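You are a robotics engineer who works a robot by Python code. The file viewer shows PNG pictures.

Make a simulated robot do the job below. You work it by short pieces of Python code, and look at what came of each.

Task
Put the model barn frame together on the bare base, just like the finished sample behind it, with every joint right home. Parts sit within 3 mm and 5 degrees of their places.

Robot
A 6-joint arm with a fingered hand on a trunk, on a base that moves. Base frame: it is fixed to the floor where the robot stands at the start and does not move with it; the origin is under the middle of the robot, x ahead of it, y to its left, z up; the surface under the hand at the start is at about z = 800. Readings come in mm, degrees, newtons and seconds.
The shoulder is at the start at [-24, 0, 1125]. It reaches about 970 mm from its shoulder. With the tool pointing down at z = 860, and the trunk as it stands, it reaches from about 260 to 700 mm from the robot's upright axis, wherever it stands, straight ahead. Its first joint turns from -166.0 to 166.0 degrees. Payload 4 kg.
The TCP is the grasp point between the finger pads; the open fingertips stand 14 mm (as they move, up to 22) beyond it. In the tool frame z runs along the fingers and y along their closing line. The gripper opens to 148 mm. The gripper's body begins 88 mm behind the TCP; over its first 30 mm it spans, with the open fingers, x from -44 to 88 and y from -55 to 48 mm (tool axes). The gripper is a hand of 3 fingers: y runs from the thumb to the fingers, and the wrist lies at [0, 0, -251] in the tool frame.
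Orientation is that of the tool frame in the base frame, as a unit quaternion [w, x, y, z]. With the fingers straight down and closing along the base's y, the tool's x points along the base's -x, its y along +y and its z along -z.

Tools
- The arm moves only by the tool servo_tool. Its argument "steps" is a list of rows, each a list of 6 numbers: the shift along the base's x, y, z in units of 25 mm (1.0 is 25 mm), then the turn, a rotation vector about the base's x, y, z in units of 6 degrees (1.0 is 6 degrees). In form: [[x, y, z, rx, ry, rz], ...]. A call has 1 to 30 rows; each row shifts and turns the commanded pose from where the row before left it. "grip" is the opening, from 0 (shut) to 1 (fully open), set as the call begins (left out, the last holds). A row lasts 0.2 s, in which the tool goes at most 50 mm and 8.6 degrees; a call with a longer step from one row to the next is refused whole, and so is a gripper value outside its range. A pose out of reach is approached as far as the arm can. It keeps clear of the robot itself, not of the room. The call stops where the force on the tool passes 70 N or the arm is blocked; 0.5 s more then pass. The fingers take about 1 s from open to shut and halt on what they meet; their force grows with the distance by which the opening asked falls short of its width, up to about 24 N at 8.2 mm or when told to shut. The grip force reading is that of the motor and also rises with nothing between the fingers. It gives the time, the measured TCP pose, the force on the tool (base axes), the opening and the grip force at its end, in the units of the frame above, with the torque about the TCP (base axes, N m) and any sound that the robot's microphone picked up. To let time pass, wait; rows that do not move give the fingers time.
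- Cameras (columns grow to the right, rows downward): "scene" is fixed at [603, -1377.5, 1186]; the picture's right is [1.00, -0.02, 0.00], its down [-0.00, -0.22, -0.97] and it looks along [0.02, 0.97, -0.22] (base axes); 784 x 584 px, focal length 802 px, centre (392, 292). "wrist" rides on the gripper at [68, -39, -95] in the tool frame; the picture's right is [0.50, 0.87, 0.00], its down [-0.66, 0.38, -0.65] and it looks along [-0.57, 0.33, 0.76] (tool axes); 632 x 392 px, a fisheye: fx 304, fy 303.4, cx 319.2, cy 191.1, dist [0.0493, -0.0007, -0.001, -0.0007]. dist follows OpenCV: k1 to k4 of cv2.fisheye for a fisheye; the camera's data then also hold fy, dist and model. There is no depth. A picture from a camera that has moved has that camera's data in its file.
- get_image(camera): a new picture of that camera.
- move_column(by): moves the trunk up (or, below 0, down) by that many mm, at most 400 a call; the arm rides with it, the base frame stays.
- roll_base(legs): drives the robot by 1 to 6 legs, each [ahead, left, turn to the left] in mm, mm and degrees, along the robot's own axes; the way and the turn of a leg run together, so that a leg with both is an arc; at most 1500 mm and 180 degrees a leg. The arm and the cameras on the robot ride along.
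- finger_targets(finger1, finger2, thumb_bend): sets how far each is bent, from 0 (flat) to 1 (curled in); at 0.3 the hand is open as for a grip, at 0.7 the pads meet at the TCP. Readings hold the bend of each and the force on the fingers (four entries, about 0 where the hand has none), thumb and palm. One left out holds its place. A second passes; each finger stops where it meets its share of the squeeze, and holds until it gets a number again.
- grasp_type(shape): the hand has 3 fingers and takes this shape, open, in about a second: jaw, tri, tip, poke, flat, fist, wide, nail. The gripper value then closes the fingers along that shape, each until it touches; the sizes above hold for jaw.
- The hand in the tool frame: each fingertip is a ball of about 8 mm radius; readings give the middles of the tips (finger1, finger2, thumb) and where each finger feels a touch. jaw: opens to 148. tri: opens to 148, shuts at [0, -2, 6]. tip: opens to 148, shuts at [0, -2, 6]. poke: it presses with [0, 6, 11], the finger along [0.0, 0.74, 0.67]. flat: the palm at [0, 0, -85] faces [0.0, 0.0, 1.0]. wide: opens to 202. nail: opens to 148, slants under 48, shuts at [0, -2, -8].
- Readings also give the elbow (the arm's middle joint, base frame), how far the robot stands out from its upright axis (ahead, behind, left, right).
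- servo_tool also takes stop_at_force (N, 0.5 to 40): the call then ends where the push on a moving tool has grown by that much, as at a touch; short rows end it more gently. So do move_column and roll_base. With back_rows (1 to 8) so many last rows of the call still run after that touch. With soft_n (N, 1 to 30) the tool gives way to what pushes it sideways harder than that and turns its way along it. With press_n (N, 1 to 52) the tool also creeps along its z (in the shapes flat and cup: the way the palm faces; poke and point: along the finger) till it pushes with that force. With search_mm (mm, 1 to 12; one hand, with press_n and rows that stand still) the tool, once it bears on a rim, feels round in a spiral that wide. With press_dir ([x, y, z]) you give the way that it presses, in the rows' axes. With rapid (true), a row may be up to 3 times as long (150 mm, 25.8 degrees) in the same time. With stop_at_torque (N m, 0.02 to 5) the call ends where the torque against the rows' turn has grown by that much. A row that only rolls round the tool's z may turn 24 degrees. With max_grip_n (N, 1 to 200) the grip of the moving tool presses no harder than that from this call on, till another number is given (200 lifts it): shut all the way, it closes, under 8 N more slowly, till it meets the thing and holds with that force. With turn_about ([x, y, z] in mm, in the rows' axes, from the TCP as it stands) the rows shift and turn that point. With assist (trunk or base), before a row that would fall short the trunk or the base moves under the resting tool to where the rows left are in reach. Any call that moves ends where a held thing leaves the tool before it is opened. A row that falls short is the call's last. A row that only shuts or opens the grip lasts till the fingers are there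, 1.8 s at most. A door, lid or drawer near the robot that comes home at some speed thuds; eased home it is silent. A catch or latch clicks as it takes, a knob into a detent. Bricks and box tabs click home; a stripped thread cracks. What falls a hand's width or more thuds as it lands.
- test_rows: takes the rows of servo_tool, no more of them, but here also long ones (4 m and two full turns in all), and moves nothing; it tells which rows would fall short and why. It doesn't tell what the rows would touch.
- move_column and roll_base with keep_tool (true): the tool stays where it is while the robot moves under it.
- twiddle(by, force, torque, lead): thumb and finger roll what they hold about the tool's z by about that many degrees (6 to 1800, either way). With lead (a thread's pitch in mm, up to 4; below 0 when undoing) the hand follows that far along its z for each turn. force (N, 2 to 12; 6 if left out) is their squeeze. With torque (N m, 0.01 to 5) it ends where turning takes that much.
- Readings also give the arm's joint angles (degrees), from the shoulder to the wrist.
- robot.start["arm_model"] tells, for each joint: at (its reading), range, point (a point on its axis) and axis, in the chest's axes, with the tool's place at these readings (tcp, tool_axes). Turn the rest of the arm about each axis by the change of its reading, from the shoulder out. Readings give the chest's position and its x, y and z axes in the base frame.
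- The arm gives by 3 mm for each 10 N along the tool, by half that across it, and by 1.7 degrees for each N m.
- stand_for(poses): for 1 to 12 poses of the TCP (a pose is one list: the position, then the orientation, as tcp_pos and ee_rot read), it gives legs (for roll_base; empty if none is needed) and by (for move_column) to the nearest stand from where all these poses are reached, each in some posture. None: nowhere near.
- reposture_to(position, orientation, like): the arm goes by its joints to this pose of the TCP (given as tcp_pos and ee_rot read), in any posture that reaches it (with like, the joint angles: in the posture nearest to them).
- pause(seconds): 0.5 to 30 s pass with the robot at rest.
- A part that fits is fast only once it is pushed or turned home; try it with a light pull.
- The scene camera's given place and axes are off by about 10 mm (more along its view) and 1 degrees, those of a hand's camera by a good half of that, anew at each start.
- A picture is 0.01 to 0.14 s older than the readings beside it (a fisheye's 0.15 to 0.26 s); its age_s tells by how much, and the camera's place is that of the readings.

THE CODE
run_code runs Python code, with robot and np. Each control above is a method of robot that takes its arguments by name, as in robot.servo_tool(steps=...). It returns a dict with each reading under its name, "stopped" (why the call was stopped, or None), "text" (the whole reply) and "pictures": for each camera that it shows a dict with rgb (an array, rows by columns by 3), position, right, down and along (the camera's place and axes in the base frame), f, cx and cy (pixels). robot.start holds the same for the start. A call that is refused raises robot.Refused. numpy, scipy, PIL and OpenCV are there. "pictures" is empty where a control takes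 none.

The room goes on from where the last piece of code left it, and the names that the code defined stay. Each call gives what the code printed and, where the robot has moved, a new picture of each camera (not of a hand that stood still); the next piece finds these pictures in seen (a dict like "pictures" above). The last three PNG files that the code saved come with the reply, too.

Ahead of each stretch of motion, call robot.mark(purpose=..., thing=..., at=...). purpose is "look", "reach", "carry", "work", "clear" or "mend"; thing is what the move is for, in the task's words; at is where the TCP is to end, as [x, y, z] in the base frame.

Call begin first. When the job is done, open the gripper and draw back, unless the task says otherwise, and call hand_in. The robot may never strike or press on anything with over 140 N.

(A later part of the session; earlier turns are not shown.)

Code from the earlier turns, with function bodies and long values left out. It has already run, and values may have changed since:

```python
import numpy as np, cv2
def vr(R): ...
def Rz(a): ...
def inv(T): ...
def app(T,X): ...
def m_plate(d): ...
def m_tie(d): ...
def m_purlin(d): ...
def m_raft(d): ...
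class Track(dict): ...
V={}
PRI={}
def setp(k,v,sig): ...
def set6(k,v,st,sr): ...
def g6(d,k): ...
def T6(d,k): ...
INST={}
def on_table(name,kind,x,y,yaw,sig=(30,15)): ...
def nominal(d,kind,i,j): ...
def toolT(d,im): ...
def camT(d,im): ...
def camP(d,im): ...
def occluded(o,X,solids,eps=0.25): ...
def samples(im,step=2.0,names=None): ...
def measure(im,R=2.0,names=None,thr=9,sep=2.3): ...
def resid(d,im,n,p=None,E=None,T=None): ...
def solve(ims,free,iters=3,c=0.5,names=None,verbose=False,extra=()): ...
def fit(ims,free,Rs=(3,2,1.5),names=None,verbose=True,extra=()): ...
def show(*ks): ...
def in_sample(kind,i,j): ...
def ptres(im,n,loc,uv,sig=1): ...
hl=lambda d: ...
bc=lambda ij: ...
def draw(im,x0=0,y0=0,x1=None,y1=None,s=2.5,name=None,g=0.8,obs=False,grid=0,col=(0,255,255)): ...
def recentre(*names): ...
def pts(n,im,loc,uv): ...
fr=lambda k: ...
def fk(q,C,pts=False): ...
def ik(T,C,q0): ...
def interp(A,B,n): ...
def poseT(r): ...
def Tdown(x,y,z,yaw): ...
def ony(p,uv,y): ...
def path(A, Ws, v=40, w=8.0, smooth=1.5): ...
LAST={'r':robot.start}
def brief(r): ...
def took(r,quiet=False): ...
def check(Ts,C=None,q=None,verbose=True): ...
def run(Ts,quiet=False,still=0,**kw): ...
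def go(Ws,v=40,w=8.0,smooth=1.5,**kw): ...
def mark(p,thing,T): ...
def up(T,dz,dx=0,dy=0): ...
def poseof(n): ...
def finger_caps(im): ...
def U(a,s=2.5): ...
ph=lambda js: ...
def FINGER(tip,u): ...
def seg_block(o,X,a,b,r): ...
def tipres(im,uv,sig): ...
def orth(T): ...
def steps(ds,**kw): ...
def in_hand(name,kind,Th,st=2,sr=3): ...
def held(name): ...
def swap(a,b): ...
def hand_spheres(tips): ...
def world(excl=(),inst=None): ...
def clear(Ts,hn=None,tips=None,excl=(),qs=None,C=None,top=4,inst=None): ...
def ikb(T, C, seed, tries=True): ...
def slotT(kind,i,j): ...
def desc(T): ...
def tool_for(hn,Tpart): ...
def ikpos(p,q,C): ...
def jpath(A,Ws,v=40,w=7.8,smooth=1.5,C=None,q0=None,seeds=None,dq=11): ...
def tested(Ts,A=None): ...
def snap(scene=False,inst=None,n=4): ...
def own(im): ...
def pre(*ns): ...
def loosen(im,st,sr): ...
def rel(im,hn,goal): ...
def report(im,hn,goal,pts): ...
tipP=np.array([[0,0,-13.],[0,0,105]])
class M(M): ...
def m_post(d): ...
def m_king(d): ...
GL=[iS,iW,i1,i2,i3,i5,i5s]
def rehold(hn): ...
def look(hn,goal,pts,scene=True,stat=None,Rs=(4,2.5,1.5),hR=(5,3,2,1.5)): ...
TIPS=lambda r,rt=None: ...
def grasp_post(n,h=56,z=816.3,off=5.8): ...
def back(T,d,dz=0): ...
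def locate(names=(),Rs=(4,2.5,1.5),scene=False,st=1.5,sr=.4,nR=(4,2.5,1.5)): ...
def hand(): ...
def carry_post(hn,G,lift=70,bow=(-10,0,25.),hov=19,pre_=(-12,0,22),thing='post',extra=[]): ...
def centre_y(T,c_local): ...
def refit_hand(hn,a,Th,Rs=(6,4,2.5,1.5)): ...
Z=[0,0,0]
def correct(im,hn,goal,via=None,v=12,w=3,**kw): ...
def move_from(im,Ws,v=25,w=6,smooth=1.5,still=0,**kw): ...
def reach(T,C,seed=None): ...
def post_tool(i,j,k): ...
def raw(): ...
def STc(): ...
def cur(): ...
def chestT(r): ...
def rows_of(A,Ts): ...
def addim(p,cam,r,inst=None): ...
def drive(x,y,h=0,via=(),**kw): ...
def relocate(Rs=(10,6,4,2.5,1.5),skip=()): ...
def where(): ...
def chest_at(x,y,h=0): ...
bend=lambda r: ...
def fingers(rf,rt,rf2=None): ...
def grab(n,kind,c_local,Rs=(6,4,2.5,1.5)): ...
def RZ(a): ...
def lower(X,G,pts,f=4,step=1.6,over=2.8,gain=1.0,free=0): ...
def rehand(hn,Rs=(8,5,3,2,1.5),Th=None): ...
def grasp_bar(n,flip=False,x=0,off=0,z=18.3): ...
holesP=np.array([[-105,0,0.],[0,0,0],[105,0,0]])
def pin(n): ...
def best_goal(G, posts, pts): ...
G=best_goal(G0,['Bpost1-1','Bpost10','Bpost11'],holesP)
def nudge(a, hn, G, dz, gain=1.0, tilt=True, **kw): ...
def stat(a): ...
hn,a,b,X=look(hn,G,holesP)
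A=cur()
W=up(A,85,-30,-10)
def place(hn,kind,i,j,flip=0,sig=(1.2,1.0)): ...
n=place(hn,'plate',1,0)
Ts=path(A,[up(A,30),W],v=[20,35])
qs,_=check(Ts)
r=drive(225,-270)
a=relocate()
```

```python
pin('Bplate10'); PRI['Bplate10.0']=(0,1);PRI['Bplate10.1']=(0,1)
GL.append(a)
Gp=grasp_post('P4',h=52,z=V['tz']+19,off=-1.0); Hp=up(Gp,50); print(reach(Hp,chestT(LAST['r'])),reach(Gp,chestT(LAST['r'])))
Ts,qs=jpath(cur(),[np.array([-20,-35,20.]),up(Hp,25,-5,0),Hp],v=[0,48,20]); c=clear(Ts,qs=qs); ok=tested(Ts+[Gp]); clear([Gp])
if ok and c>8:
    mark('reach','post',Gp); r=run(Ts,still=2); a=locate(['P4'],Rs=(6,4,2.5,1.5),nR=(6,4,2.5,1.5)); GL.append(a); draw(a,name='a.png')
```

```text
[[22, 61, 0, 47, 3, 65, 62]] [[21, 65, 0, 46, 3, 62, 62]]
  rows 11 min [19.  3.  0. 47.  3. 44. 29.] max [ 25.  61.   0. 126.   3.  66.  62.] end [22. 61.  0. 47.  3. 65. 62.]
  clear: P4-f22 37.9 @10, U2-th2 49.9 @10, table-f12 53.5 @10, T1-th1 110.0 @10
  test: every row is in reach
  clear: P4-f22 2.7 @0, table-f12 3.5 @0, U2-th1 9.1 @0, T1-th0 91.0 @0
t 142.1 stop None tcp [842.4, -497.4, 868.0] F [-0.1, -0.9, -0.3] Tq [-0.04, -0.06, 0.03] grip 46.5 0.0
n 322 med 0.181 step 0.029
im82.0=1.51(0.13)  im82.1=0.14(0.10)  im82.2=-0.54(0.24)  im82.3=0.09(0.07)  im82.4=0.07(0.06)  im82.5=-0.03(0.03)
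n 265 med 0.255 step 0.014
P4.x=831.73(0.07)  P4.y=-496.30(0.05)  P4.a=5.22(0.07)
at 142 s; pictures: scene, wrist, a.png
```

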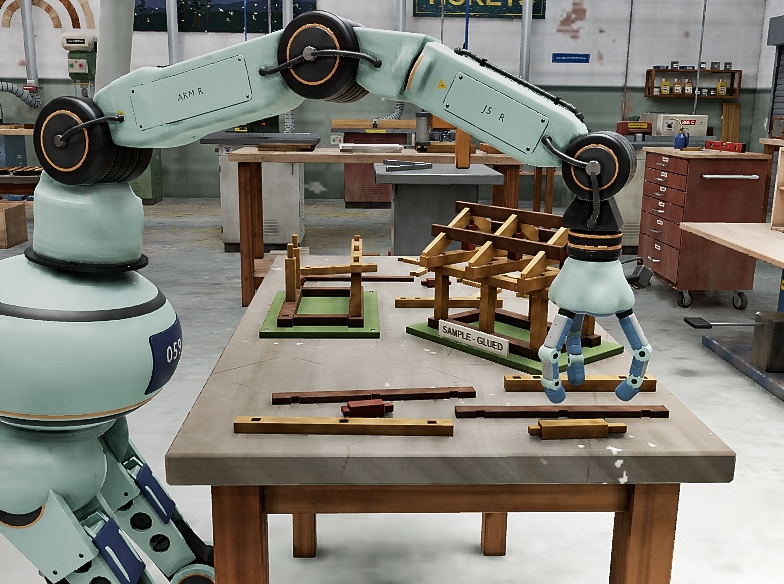

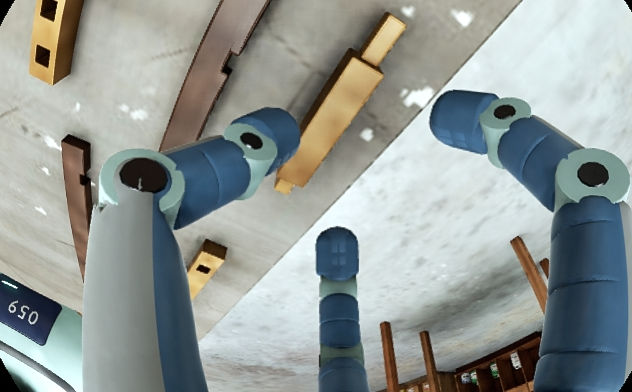

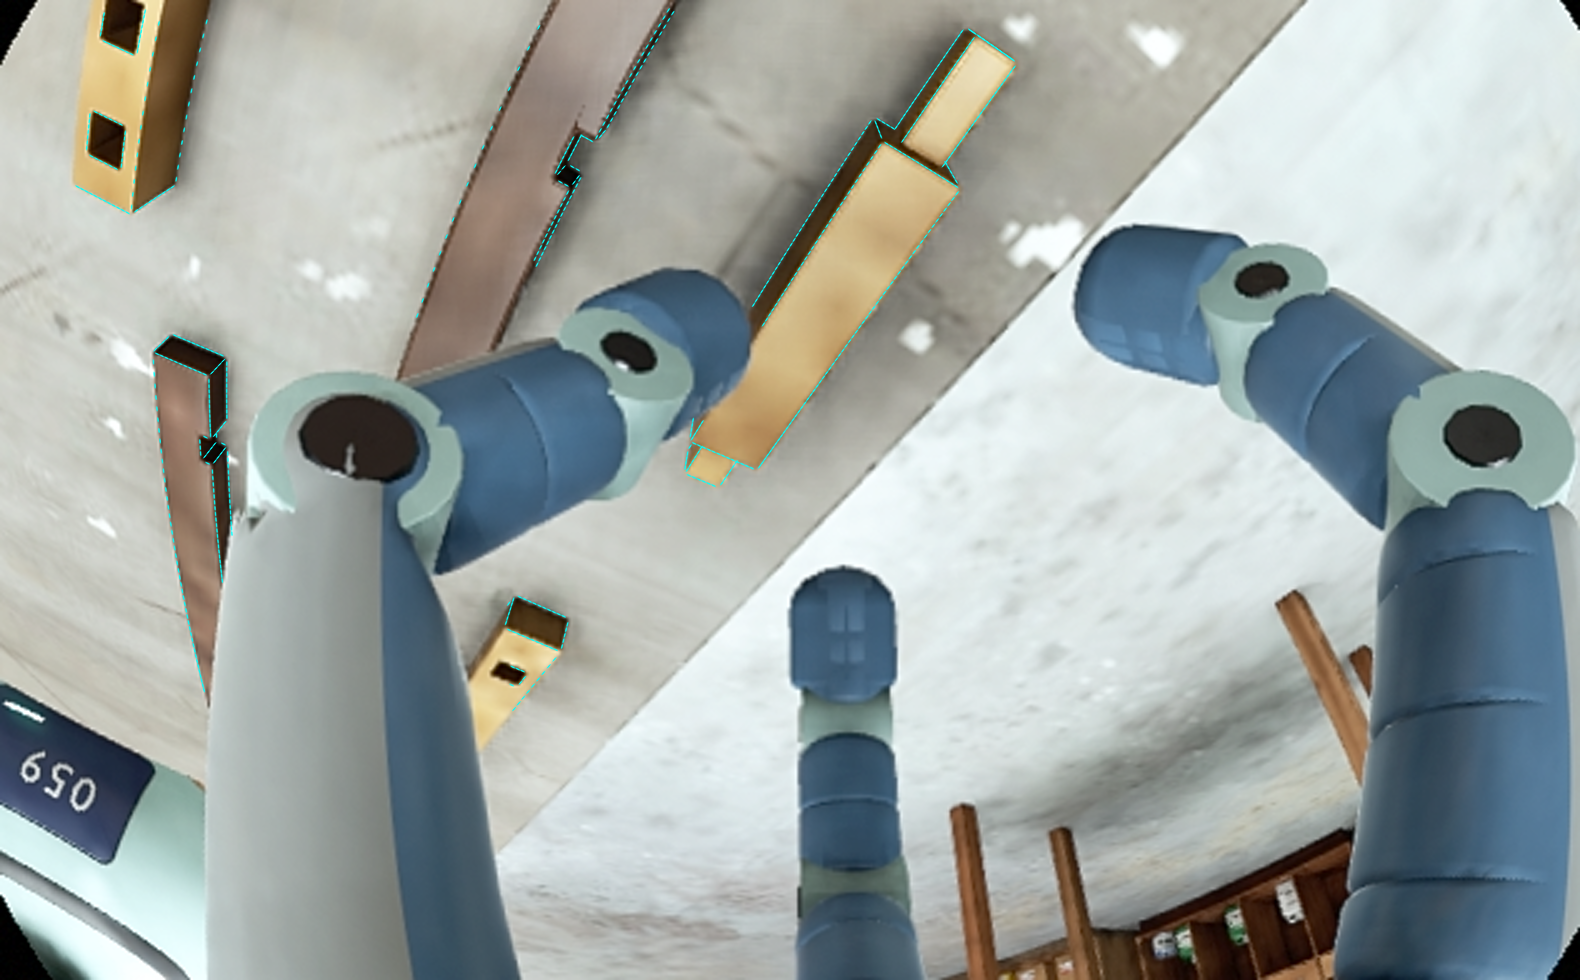

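```python
import os,glob,inspect
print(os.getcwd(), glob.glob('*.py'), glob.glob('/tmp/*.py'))
where()
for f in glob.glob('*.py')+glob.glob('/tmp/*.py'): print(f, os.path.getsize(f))
```

```text
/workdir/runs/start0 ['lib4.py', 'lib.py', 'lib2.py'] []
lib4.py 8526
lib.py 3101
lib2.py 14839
at 142 s; pictures: none, as the robot has not moved
```

```python
import types
g=globals()
out=[]
for k,v in list(g.items()):
    if isinstance(v,types.FunctionType):
        try: out.append(f"{k}{inspect.signature(v)} [{v.__code__.co_filename}]")
        except Exception as e: pass
print('\n'.join(out))
print({k:(round(float(v),2)) for k,v in V.items() if not k.startswith('im') and not k[0].isdigit()} if len(V)<400 else len(V))
```

```text
crop(p, x0, y0, x1, y1, s, name=None, grid=0) [<string>]
camR(p) [<string>]
proj(p, X) [<string>]
ray(p, uv) [<string>]
onz(p, uv, z) [<string>]
topview(p, x0, x1, y0, y1, z, s, name=None, grid=50) [<string>]
q2R(q) [<string>]
R2q(R) [<string>]
avgimg(cam, n=8) [code3]
gam(im, g=0.7) [<string>]
Rt(x, z) [<string>]
sf(ps) [code4]
U(a, s=2.5) [code10]
rv(v) [<string>]
vr(R) [<string>]
Rz(a) [<string>]
Ry(a) [<string>]
Rx(a) [<string>]
T4(R, t) [<string>]
inv(T) [<string>]
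app(T, X) [<string>]
m_base(d) [<string>]
m_post(d) [<string>]
m_plate(d) [<string>]
m_tie(d) [<string>]
m_king(d) [<string>]
m_purlin(d) [<string>]
m_raft(d) [<string>]
setp(k, v, sig) [<string>]
set6(k, v, st, sr) [<string>]
g6(d, k) [<string>]
T6(d, k) [<string>]
on_table(name, kind, x, y, yaw, sig=(30, 15)) [<string>]
nominal(d, kind, i, j) [<string>]
toolT(d, im) [<string>]
camT(d, im) [<string>]
camP(d, im) [<string>]
occluded(o, X, solids, eps=0.25) [<string>]
finger_caps(im) [<string>]
FINGER(tip, u) [<string>]
seg_block(o, X, a, b, r) [<string>]
samples(im, step=2.0, names=None) [<string>]
measure(im, R=2.0, names=None, thr=9, sep=2.3) [<string>]
resid(d, im, n, p=None, E=None, T=None) [<string>]
solve(ims, free, iters=3, c=0.5, names=None, verbose=False, extra=()) [<string>]
fit(ims, free, Rs=(3, 2, 1.5), names=None, verbose=True, extra=()) [<string>]
draw(im, x0=0, y0=0, x1=None, y1=None, s=2.5, name=None, g=0.8, obs=False, grid=0, col=(0, 255, 255)) [<string>]
addim(p, cam, r, inst=None) [code43]
show(*ks) [<string>]
in_sample(kind, i, j) [code6]
ptres(im, n, loc, uv, sig=1) [code6]
hl(d) [code6]
bc(ij) [code6]
recentre(*names) [<string>]
pts(n, im, loc, uv) [code7]
fr(k) [code7]
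chestT(r) [code43]
fk(q, C, pts=False) [<string>]
ik(T, C, q0) [<string>]
interp(A, B, n) [<string>]
rows_of(A, Ts) [code43]
poseT(r) [<string>]
Tdown(x, y, z, yaw) [<string>]
ony(p, uv, y) [code8]
path(A, Ws, v=40, w=8.0, smooth=1.5) [<string>]
cur() [code43]
brief(r) [<string>]
took(r, quiet=False) [<string>]
check(Ts, C=None, q=None, verbose=True) [<string>]
run(Ts, quiet=False, still=0, **kw) [<string>]
go(Ws, v=40, w=8.0, smooth=1.5, **kw) [<string>]
mark(p, thing, T) [<string>]
snap(scene=False, inst=None, n=4) [code19]
up(T, dz, dx=0, dy=0) [<string>]
poseof(n) [<string>]
grasp_post(n, h=56, z=816.3, off=5.8) [code26]
ph(js) [code10]
tipres(im, uv, sig) [<string>]
orth(T) [code13]
steps(ds, **kw) [code14]
in_hand(name, kind, Th, st=2, sr=3) [code16]
held(name) [code16]
swap(a, b) [code16]
hand_spheres(tips) [code16]
world(excl=(), inst=None) [code16]
clear(Ts, hn=None, tips=None, excl=(), qs=None, C=None, top=4, inst=None) [code16]
ikb(T, C, seed, tries=True) [code16]
jpath(A, Ws, v=40, w=7.8, smooth=1.5, C=None, q0=None, seeds=None, dq=11) [code18]
slotT(kind, i, j) [code16]
desc(T) [code16]
tool_for(hn, Tpart) [code17]
ikpos(p, q, C) [code18]
tested(Ts, A=None) [code18]
own(im) [code19]
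pre(*ns) [code19]
loosen(im, st, sr) [code19]
rel(im, hn, goal) [code20]
report(im, hn, goal, pts) [code20]
rehold(hn) [code22]
correct(im, hn, goal, via=None, v=12, w=3, **kw) [code35]
look(hn, goal, pts, scene=True, stat=None, Rs=(4, 2.5, 1.5), hR=(5, 3, 2, 1.5)) [code22]
place(hn, kind, i, j, flip=0, sig=(1.2, 1.0)) [code66]
TIPS(r, rt=None) [code26]
back(T, d, dz=0) [code26]
locate(names=(), Rs=(4, 2.5, 1.5), scene=False, st=1.5, sr=0.4, nR=(4, 2.5, 1.5)) [code27]
move_from(im, Ws, v=25, w=6, smooth=1.5, still=0, **kw) [code35]
hand() [code28]
grab(n, kind, c_local, Rs=(6, 4, 2.5, 1.5)) [code45]
carry_post(hn, G, lift=70, bow=(-10, 0, 25.0), hov=19, pre_=(-12, 0, 22), thing='post', extra=[]) [code29]
lower(X, G, pts, f=4, step=1.6, over=2.8, gain=1.0, free=0) [code50]
centre_y(T, c_local) [code33]
refit_hand(hn, a, Th, Rs=(6, 4, 2.5, 1.5)) [code33]
chest_at(x, y, h=0) [code44]
reach(T, C, seed=None) [code40]
post_tool(i, j, k) [code40]
raw() [code43]
STc() [code43]
where() [code44]
drive(x, y, h=0, via=(), **kw) [code43]
relocate(Rs=(10, 6, 4, 2.5, 1.5), skip=()) [code43]
bend(r) [code45]
fingers(rf, rt, rf2=None) [code45]
RZ(a) [code46]
rehand(hn, Rs=(8, 5, 3, 2, 1.5), Th=None) [code54]
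grasp_bar(n, flip=False, x=0, off=0, z=18.3) [code57]
pin(n) [code61]
best_goal(G, posts, pts) [code61]
nudge(a, hn, G, dz, gain=1.0, tilt=True, **kw) [code63]
stat(a) [code63]
897
at 142 s; pictures: none, as the robot has not moved
```

```python
import linecache
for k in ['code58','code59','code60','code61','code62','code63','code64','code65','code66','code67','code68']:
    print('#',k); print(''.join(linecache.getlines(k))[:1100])
draw(a,name='a.png',s=2)
```

```text
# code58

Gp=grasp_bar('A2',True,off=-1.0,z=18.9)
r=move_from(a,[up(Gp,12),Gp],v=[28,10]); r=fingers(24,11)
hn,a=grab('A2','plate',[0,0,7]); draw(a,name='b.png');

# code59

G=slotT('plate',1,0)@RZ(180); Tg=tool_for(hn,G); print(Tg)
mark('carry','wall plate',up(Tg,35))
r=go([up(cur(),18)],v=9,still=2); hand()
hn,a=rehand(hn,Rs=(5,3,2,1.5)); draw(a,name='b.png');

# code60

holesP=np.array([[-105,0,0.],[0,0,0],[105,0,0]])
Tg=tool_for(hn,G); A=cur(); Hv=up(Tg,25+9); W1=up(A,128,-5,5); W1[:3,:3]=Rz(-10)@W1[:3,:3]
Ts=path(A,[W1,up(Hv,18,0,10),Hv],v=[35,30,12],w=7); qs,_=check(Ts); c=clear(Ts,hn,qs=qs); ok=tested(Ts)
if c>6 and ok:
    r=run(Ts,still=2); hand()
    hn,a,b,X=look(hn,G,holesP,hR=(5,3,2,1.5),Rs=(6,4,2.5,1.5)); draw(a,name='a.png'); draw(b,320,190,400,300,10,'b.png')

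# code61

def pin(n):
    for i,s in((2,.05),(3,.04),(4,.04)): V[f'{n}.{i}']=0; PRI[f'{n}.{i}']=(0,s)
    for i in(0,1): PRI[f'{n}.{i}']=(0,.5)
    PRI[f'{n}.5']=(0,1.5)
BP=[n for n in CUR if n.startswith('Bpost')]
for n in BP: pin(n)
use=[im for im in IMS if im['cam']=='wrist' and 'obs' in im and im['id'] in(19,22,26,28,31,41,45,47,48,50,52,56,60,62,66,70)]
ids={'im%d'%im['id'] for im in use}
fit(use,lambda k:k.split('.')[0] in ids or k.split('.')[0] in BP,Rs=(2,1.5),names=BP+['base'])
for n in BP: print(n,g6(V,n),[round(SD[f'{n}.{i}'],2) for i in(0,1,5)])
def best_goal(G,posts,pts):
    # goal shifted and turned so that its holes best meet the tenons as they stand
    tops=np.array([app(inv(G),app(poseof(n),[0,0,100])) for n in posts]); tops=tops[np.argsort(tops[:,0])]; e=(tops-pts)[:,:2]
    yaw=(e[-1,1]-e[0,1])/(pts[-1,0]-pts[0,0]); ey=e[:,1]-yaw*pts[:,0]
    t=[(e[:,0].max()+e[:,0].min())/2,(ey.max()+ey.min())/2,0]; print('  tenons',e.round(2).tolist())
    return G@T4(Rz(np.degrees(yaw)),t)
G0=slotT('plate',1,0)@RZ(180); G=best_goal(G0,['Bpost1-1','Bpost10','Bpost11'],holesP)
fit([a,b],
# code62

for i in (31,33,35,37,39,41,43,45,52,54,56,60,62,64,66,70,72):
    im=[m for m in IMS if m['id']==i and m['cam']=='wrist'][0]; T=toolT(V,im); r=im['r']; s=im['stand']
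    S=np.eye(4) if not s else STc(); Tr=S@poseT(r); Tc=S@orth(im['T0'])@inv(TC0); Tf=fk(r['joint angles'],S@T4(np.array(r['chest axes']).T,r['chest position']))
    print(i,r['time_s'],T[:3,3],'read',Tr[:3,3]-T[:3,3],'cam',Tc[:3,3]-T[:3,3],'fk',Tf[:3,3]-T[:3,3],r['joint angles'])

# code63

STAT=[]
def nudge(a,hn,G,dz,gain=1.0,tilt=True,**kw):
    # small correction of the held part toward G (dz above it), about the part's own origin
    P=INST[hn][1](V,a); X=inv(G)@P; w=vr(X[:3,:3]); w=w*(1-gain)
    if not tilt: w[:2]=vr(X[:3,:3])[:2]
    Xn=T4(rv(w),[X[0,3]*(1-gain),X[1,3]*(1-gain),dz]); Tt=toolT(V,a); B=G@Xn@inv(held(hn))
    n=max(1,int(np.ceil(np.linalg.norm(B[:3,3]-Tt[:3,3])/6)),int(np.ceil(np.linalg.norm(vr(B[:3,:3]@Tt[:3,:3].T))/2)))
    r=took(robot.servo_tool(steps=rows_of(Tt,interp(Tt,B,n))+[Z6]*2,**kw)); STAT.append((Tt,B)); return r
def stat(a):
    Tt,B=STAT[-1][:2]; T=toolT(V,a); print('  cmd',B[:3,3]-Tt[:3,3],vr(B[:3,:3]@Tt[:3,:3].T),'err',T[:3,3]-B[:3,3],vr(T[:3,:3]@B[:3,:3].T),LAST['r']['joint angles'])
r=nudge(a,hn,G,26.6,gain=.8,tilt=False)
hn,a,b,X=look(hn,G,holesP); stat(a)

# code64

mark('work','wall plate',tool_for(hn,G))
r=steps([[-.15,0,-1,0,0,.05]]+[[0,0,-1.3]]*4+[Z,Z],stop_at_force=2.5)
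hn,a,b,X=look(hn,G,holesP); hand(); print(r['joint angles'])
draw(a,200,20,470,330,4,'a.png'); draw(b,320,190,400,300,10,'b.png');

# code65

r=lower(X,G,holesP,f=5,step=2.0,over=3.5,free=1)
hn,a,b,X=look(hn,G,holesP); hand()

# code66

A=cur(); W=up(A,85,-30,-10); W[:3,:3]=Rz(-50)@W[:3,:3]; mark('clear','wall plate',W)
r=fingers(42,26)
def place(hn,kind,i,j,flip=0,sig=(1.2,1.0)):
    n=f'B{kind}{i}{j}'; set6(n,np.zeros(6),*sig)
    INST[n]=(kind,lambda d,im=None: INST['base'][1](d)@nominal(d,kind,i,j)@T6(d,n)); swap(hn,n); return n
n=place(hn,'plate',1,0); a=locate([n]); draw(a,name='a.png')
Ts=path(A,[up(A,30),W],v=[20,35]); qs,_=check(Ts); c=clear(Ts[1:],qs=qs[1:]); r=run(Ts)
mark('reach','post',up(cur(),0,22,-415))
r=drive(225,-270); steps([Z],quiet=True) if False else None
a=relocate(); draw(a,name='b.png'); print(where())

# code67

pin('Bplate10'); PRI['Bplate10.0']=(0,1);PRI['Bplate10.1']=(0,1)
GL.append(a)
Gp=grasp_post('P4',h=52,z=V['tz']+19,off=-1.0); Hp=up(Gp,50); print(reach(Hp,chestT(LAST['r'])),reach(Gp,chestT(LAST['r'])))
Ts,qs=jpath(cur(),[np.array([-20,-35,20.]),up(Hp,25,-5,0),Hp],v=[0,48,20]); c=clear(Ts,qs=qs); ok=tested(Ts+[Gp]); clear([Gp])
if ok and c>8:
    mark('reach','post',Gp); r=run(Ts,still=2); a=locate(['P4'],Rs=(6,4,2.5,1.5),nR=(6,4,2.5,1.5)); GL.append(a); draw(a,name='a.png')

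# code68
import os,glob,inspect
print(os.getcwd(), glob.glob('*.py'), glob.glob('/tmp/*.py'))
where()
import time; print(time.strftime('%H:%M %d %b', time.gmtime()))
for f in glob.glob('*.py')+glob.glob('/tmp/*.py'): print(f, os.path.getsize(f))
at 142 s; pictures: a.png
```

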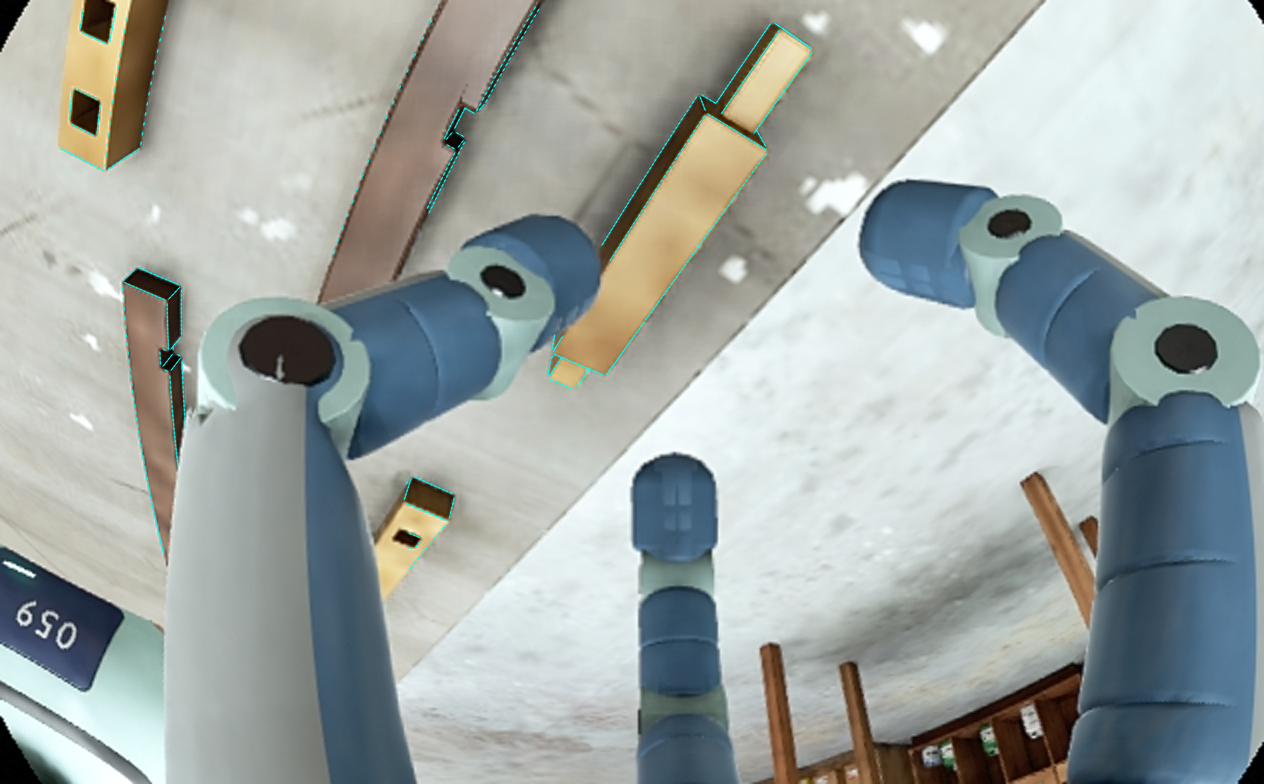

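```python
Gp=grasp_post('P4',h=52,z=V['tz']+19,off=-1.0); clear([Gp],excl=['P4'])
mark('reach','post',Gp)
r=move_from(a,[up(Gp,12),Gp],v=[28,12]); r=fingers(21,10)
hn,a=grab('P4','post',[0,0,52]); draw(a,200,20,470,320,4,'b.png')
G=slotT('post',-1,-1)@RZ(90); Tg=tool_for(hn,G); print(Tg, reach(up(Tg,23),chestT(LAST['r'])))
```

```text
clear: table-f12 3.5 @0, U2-th1 9.1 @0, T1-th0 91.2 @0, A1-f21 101.3 @0
t 143.2 stop None tcp [844.9, -494.6, 820.0] F [0.2, 0.4, -0.1] Tq [-0.02, -0.03, -0.02] grip 46.5 0.0
t 144.5 stop None tcp [844.8, -494.8, 820.3] F [0.3, 0.7, -0.1] Tq [-0.02, -0.04, -0.01] grip 18.6 14.9
  bend [0.61, 0.63, 0.68] forces [5.4, 9.8, 0.0, 0.0, 15.4, 0.1] tips [[18.1, 15.0, 7.3], [-16.5, 13.2, 6.2], [0.0, -12.7, 5.4]] touch [[18.3, 10.9, 7.9], [-16.8, 9.2, 8.0], [-1.2, -8.7, 7.1]]
n 384 med 0.161 step 0.014
im83.0=1.17(0.14)  im83.1=0.67(0.05)  im83.2=0.65(0.31)  im83.3=0.17(0.12)  im83.4=0.05(0.04)  im83.5=-0.06(0.02)
n 249 med 0.168 step 0.003
P4h35_.0=0.13(0.12)  P4h35_.1=1.56(0.07)  P4h35_.2=-0.12(0.12)  P4h35_.3=1.40(0.14)  P4h35_.4=-0.17(0.29)  P4h35_.5=0.03(0.65)
[[  0.01   0.03   1.   -53.13]
 [ -0.    -1.     0.03  -0.91]
 [  1.    -0.    -0.01  11.  ]]
[[ -0.03   1.    -0.03 438.01]
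 [  0.01   0.03   1.   -70.38]
 [  1.     0.03  -0.01 880.44]
 [  0.     0.     0.     1.  ]] [[16, 59, 0, 137, 74, 85, -114], [16, 59, 0, 137, -106, -85, 66]]
at 144 s; pictures: scene, wrist, b.png
```

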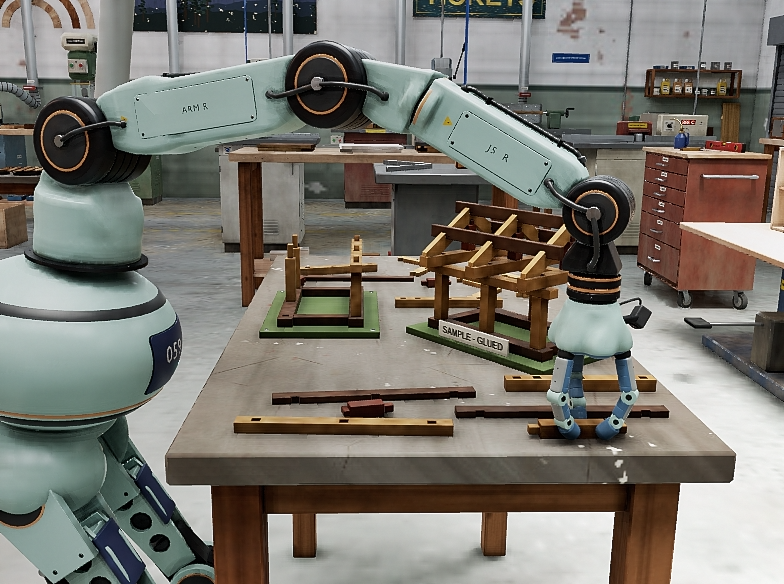

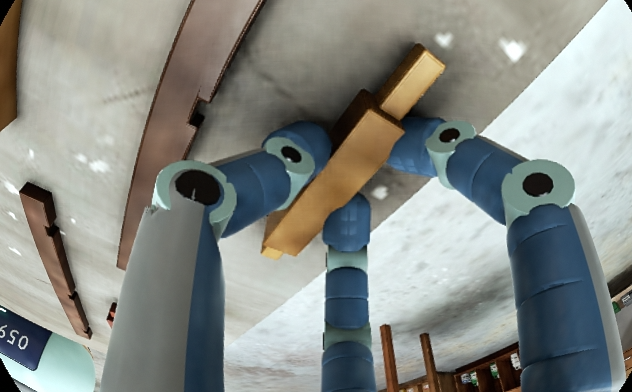

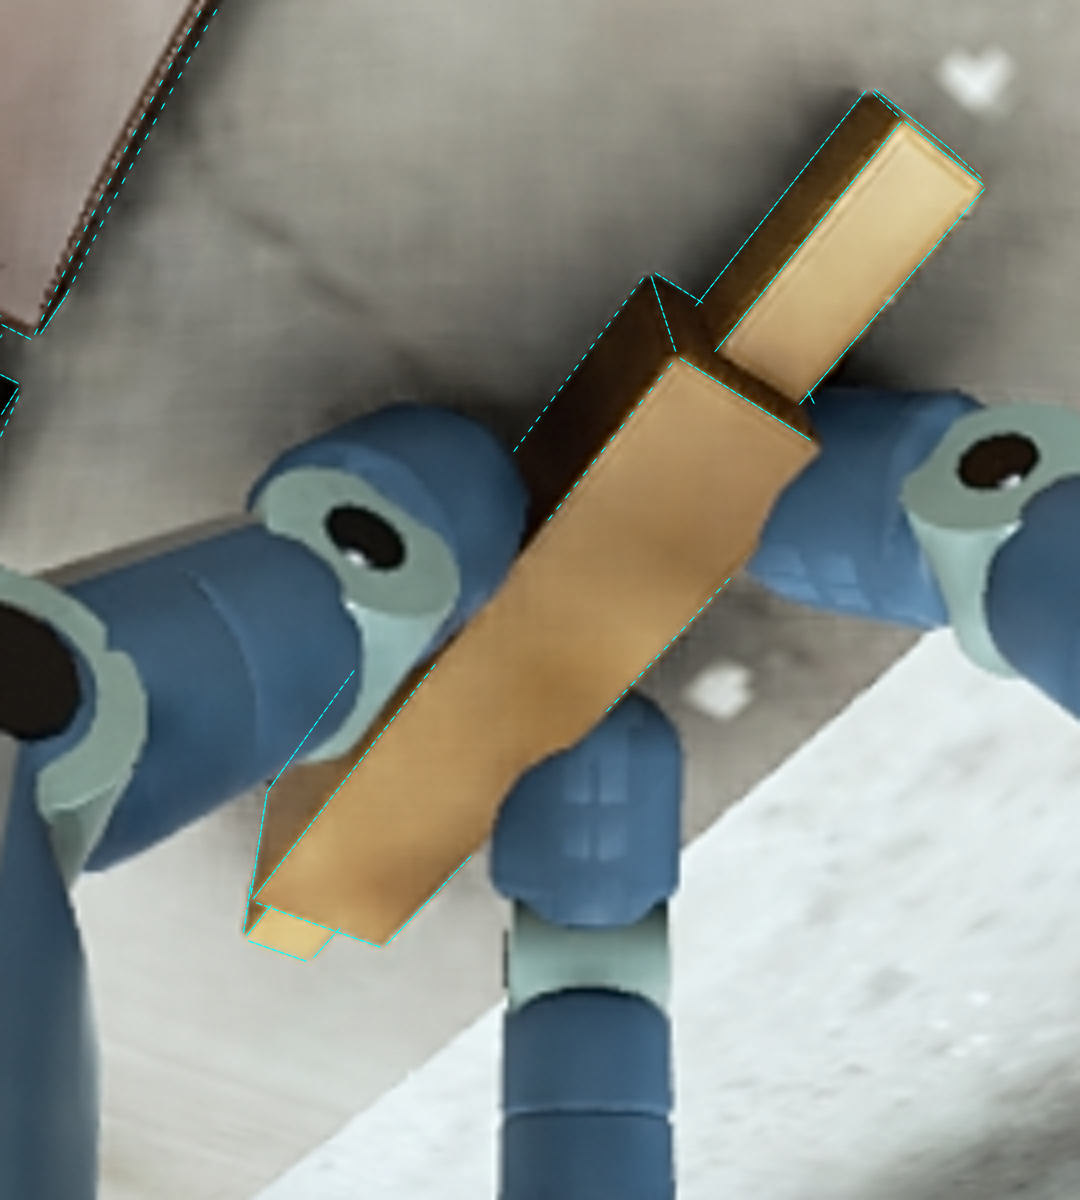

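```python
A=cur(); Hv=up(Tg,23); Wp=up(Hv,22,0,-20)
for sd in ([16,59,0,137,74,85,-114],[16,59,0,137,-106,-85,66]):
    Ts,qs=jpath(A,[up(A,60,-10,5),np.array([-20,-30,40.]),Wp,Hv],v=[25,0,45,14],seeds={2:sd,3:sd}); c=clear(Ts[2:],hn,qs=qs[2:]); ok=tested(Ts)
    print(np.array([np.r_[T[:3,3],T[:3,2]*100] for T in Ts[::2]]).round())
```

```text
rows 24 min [  16.   35.    0.   47.    3.   62. -114.] max [ 30.  64.   0. 138.  74.  85.  63.] end [  16.   59.    0.  137.   74.   85. -114.]
  clear: base-held 10.1 @21, base-f21 32.8 @21, table-held 38.3 @21, table-wr 46.2 @21
  test: every row is in reach
[[ 842. -493.  828.   -1.   -0. -100.]
 [ 832. -488.  873.   -1.    0. -100.]
 [ 790. -462.  897.   -6.   12.  -99.]
 [ 744. -429.  913.  -11.   26.  -96.]
 [ 698. -394.  927.  -14.   41.  -90.]
 [ 654. -356.  937.  -15.   55.  -82.]
 [ 610. -314.  943.  -16.   69.  -70.]
 [ 567. -268.  946.  -14.   82.  -56.]
 [ 524. -216.  944.  -11.   92.  -37.]
 [ 481. -157.  938.   -6.   98.  -17.]
 [ 443.  -97.  926.   -3.  100.   -2.]
 [ 438.  -74.  907.   -3.  100.   -1.]]
  rows 28 min [  12.    7.    0.   47. -110.  -85.   63.] max [ 30.  64.   0. 155.   3.  63.  68.] end [  16.   59.    0.  137. -106.  -85.   66.]
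  clear: base-held 10.1 @25, base-f21 32.8 @25, table-held 38.3 @25, table-wr 46.2 @25
  test: would fall short: row 15, 16, 17, 18 (row 15: joint 3 at its end (1 is at the shoulder); short by 32.0 mm and 7.0 degrees; another posture of the arm reaches the last pose; with assist the robot looks for a place from which the rows are in reach)
[[ 842. -493.  828.   -1.   -0. -100.]
 [ 832. -488.  873.   -1.   -1. -100.]
 [ 797. -466.  894.    0.  -13.  -99.]
 [ 752. -435.  911.    8.  -24.  -97.]
 [ 707. -401.  924.   22.  -26.  -94.]
 [ 662. -363.  935.   36.  -17.  -92.]
 [ 616. -319.  942.   47.    0.  -88.]
 [ 570. -270.  945.   51.   24.  -82.]
 [ 531. -223.  945.   47.   49.  -74.]
 [ 501. -184.  941.   38.   70.  -60.]
 [ 477. -151.  937.   28.   86.  -43.]
 [ 457. -121.  932.   15.   96.  -22.]
 [ 440.  -93.  925.   -0.  100.   -3.]
 [ 438.  -74.  907.   -3.  100.   -1.]]
at 144 s; pictures: scene, wrist
```

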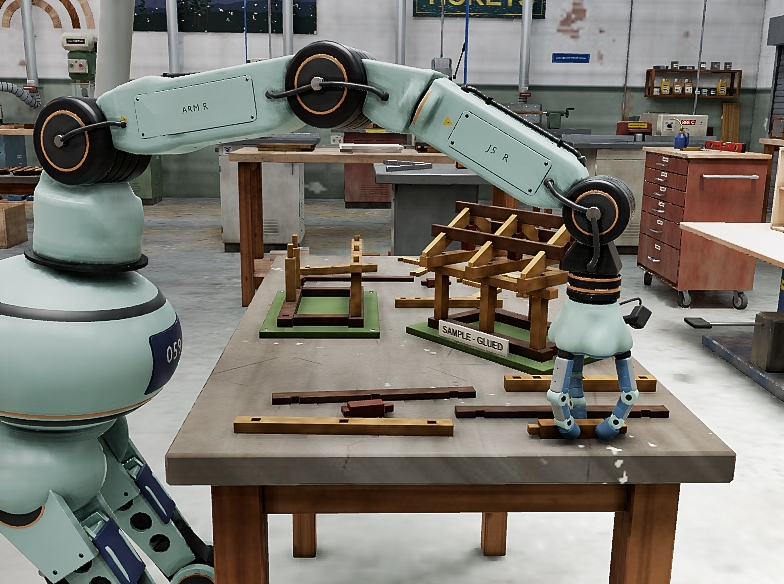

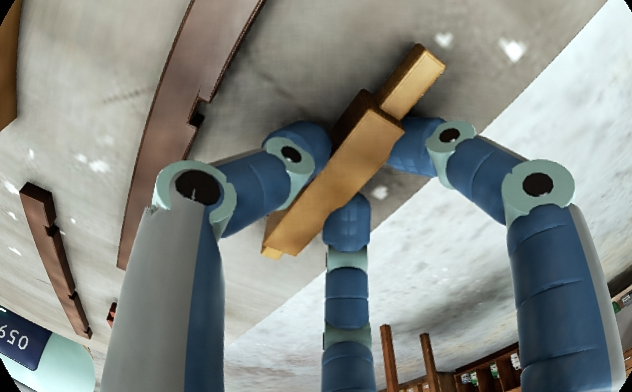

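```python
sd=[16,59,0,137,74,85,-114]
mark('carry','post',Hv)
H0=held(hn).copy()
r=go([up(cur(),50,-8,4)],v=25,still=2); hand()
hn,a=rehand(hn); D=inv(H0)@held(hn); print(desc(D))
if np.linalg.norm(D[:3,3])<3 and np.linalg.norm(vr(D[:3,:3]))<5:
    Tg=tool_for(hn,G); A=cur(); Hv=up(Tg,22); Wp=up(Hv,22,0,-20)
    Ts,qs=jpath(A,[np.array([-20,-30,45.]),Wp,Hv],v=[0,45,14],seeds={1:sd,2:sd}); c=clear(Ts,hn,qs=qs); ok=tested(Ts)
    if c>5 and ok:
        mark('carry','post',Ts[-1]); r=run(Ts,still=2); hand()
        hn,a,b,X=look(hn,G,tipP,hR=(7,4,2.5,1.5),Rs=(6,4,2.5,1.5)); draw(a,name='a.png',s=2)
```

```text
t 145.9 stop None tcp [837.9, -488.9, 868.6] F [0.3, 0.5, -1.5] Tq [0.02, -0.01, 0.02] grip 18.8 17.0
  bend [0.61, 0.63, 0.67] forces [6.0, 11.0, 0.0, 0.0, 17.0, 0.1] tips [[17.7, 15.6, 7.4], [-17.8, 11.6, 6.2], [0.0, -12.7, 5.4]] touch [[17.8, 11.6, 6.8], [-17.0, 7.7, 7.2], [-1.3, -8.1, 6.2]]
n 298 med 0.15 step 0.069
P4h36_.0=-1.16(0.08)  P4h36_.1=4.14(0.06)  P4h36_.2=-0.18(0.03)  P4h36_.3=4.97(0.11)  P4h36_.4=-0.32(0.18)  P4h36_.5=3.57(0.72)
[[  0.02   0.11   0.99 -53.21]
 [ -0.06  -0.99   0.11  -5.06]
 [  1.    -0.07  -0.01   9.83]]
[-1.16  4.14 -0.18] rot [ 4.97 -0.32  3.57]
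at 146 s; pictures: scene, wrist
```

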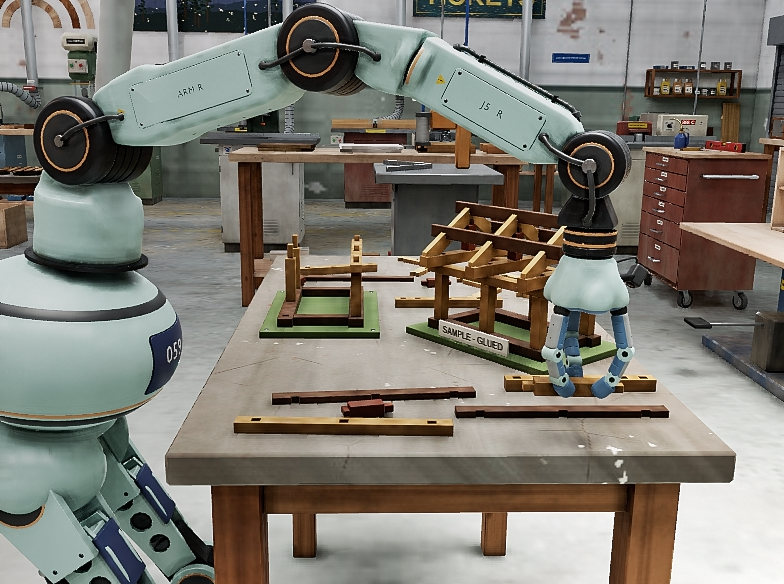

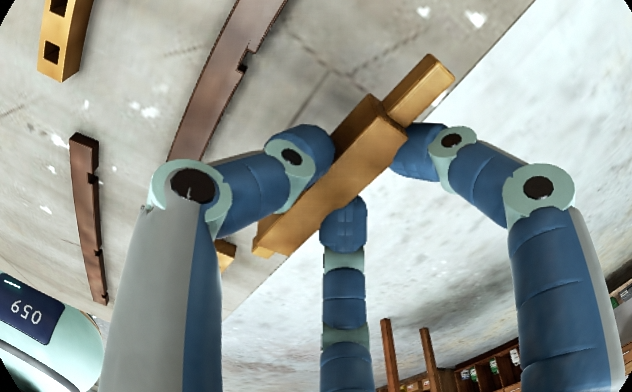

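```python
H0=held(hn).copy()
r=robot.get_image(camera='wrist'); print({k:r[k] for k in r if k in('fingertips','finger forces','time_s','bend')})
hn,a=rehand(hn); D=inv(H0)@held(hn); print(desc(D))
if np.linalg.norm(D[:3,3])<1.5 and np.linalg.norm(vr(D[:3,:3]))<2.5:
    Tg=tool_for(hn,G); A=cur(); Hv=up(Tg,23); Wp=up(Hv,22,0,-20)
    Ts,qs=jpath(A,[np.array([-20,-30,45.]),Wp,Hv],v=[0,45,14],seeds={1:sd,2:sd}); c=clear(Ts,hn,qs=qs); ok=tested(Ts)
    if c>5 and ok:
        mark('carry','post',Ts[-1]); r=run(Ts,still=2); hand()
        hn,a,b,X=look(hn,G,tipP,hR=(7,4,2.5,1.5),Rs=(6,4,2.5,1.5)); draw(a,name='a.png',s=2)
```

```text
{}
n 297 med 0.144 step 0.026
P4h37_.0=-0.01(0.08)  P4h37_.1=-0.01(0.06)  P4h37_.2=0.00(0.03)  P4h37_.3=0.02(0.12)  P4h37_.4=0.04(0.19)  P4h37_.5=0.25(0.72)
[[  0.02   0.11   0.99 -53.21]
 [ -0.07  -0.99   0.11  -5.05]
 [  1.    -0.07  -0.01   9.82]]
[-0.01 -0.01  0.  ] rot [0.02 0.04 0.25]
  rows 23 min [  17.   35.    0.   53.    4.   64. -123.] max [ 31.  60.   0. 140.  77.  85.  60.] end [  17.   60.    0.  139.   77.   85. -123.]
  clear: base-held 10.1 @22, base-f21 35.1 @22, table-held 38.3 @22, table-wr 47.0 @22
  test: every row is in reach
t 151.0 stop None tcp [436.5, -71.2, 905.3] F [-0.3, 0.2, 0.5] Tq [0.0, -0.01, 0.03] grip 18.8 17.0
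  bend [0.61, 0.63, 0.67] forces [6.2, 10.7, 0.1, 0.0, 16.8, 0.0] tips [[17.1, 17.4, 6.6], [-17.8, 11.6, 6.2], [0.0, -12.7, 5.4]] touch [[18.4, 13.5, 6.7], [-17.3, 7.6, 6.1], [-1.2, -8.1, 5.7]]
n 1533 med 0.21 step 0.005
n 225 med 0.199 step 0.028
  rel [-1.41  1.35 23.88] rot [ 1.   -0.45 -1.03]  pts [[-1.3, 1.58, 23.88], [-2.26, -0.47, 23.86]]
n 225 med 0.2 step 0.002
  rel [-1.41  1.36 23.88] rot [ 1.   -0.45 -1.02]  pts [[-1.31, 1.58, 23.88], [-2.26, -0.47, 23.86]]
im86.0=0.67(0.08)  im86.1=0.99(0.05)  im86.2=-1.11(0.05)  im86.3=0.05(0.01)  im86.4=0.08(0.01)  im86.5=0.13(0.02)
  in hand [-53.23  -5.77  10.05] rot [-123.32   -4.63 -120.99]
at 151 s; pictures: scene, wrist, a.png
```

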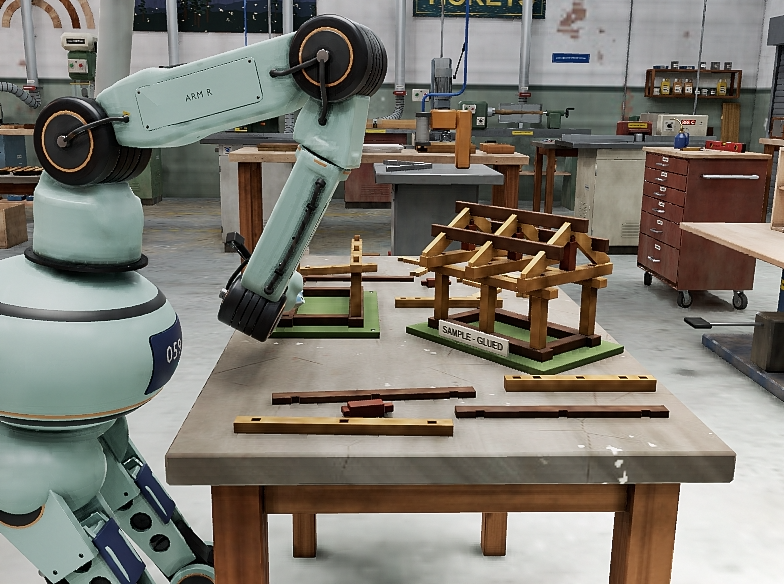

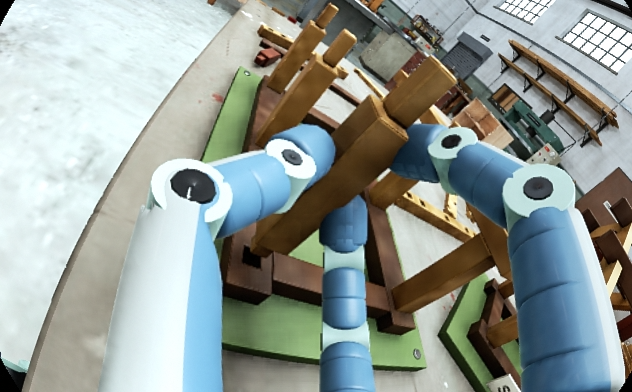

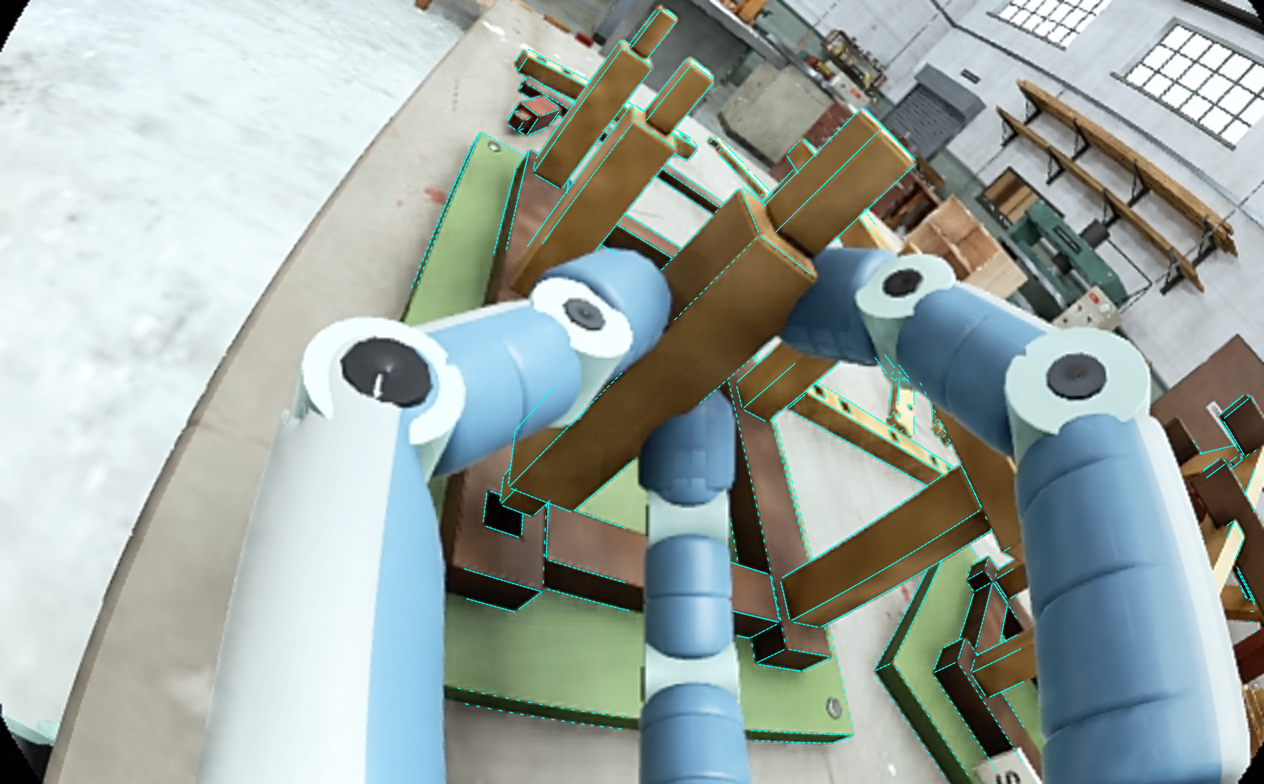

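```python
GL.append(a)
r=correct(a,hn,up(G,16))
hn,a,b,X=look(hn,G,tipP)
e=(app(X,tipP)-tipP)[0]
if np.abs(e[:2]).max()<1.2:
    mark('work','post',tool_for(hn,G)); r=lower(X,G,tipP)
    hn,a,b,X=look(hn,G,tipP); hand()
draw(a,200,20,470,320,4,'a.png');
```

```text
t 152.0 stop None tcp [438.2, -69.9, 896.1] F [-0.2, -0.5, -0.8] Tq [-0.02, -0.01, -0.02] grip 18.8 16.5
n 1496 med 0.202 step 0.005
n 223 med 0.209 step 0.004
  rel [ 0.36 -1.03 14.81] rot [-0.12 -0.12 -0.74]  pts [[0.39, -1.05, 14.81], [0.15, -0.81, 14.81]]
n 223 med 0.208 step 0.001
  rel [ 0.36 -1.03 14.81] rot [-0.12 -0.12 -0.74]  pts [[0.38, -1.05, 14.81], [0.15, -0.81, 14.81]]
im88.0=0.95(0.08)  im88.1=0.76(0.05)  im88.2=-0.47(0.05)  im88.3=0.15(0.01)  im88.4=0.11(0.01)  im88.5=0.09(0.02)
  in hand [-53.25  -5.69  10.17] rot [-123.98   -5.3  -121.22]
t 154.6 stop stopped in row 10: the force on the tool changed by as much as was asked; the commanded pose now lies on the row's line, as far along as the tool got tcp [436.2, -70.0, 884.8] F [-0.5, -0.7, -0.1] Tq [-0.04, 0.02, 0.0] grip 19.9 5.3
n 1485 med 0.181 step 0.005
n 174 med 0.182 step 0.036
  rel [ 0.61 -0.13  3.51] rot [-1.05  0.31 -1.27]  pts [[0.54, -0.36, 3.51], [1.2, 1.79, 3.49]]
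n 173 med 0.188 step 0.004
  rel [ 0.6  -0.12  3.51] rot [-1.03  0.33 -1.22]  pts [[0.52, -0.35, 3.51], [1.23, 1.77, 3.49]]
im90.0=0.56(0.08)  im90.1=0.80(0.05)  im90.2=-1.31(0.05)  im90.3=0.09(0.01)  im90.4=0.05(0.01)  im90.5=-0.01(0.02)
  in hand [-53.6   -4.87  11.29] rot [-124.24   -4.83 -122.37]
  bend [0.62, 0.62, 0.68] forces [3.3, 2.2, 0.1, 0.1, 5.8, 0.0] tips [[16.2, 15.6, 7.1], [-18.8, 12.3, 5.7], [-0.1, -15.4, 7.1]] touch [[18.2, 9.8, 6.8], [-18.7, 7.4, 6.3], [-0.2, -10.3, 6.7]]
at 155 s; pictures: scene, wrist, a.png
```

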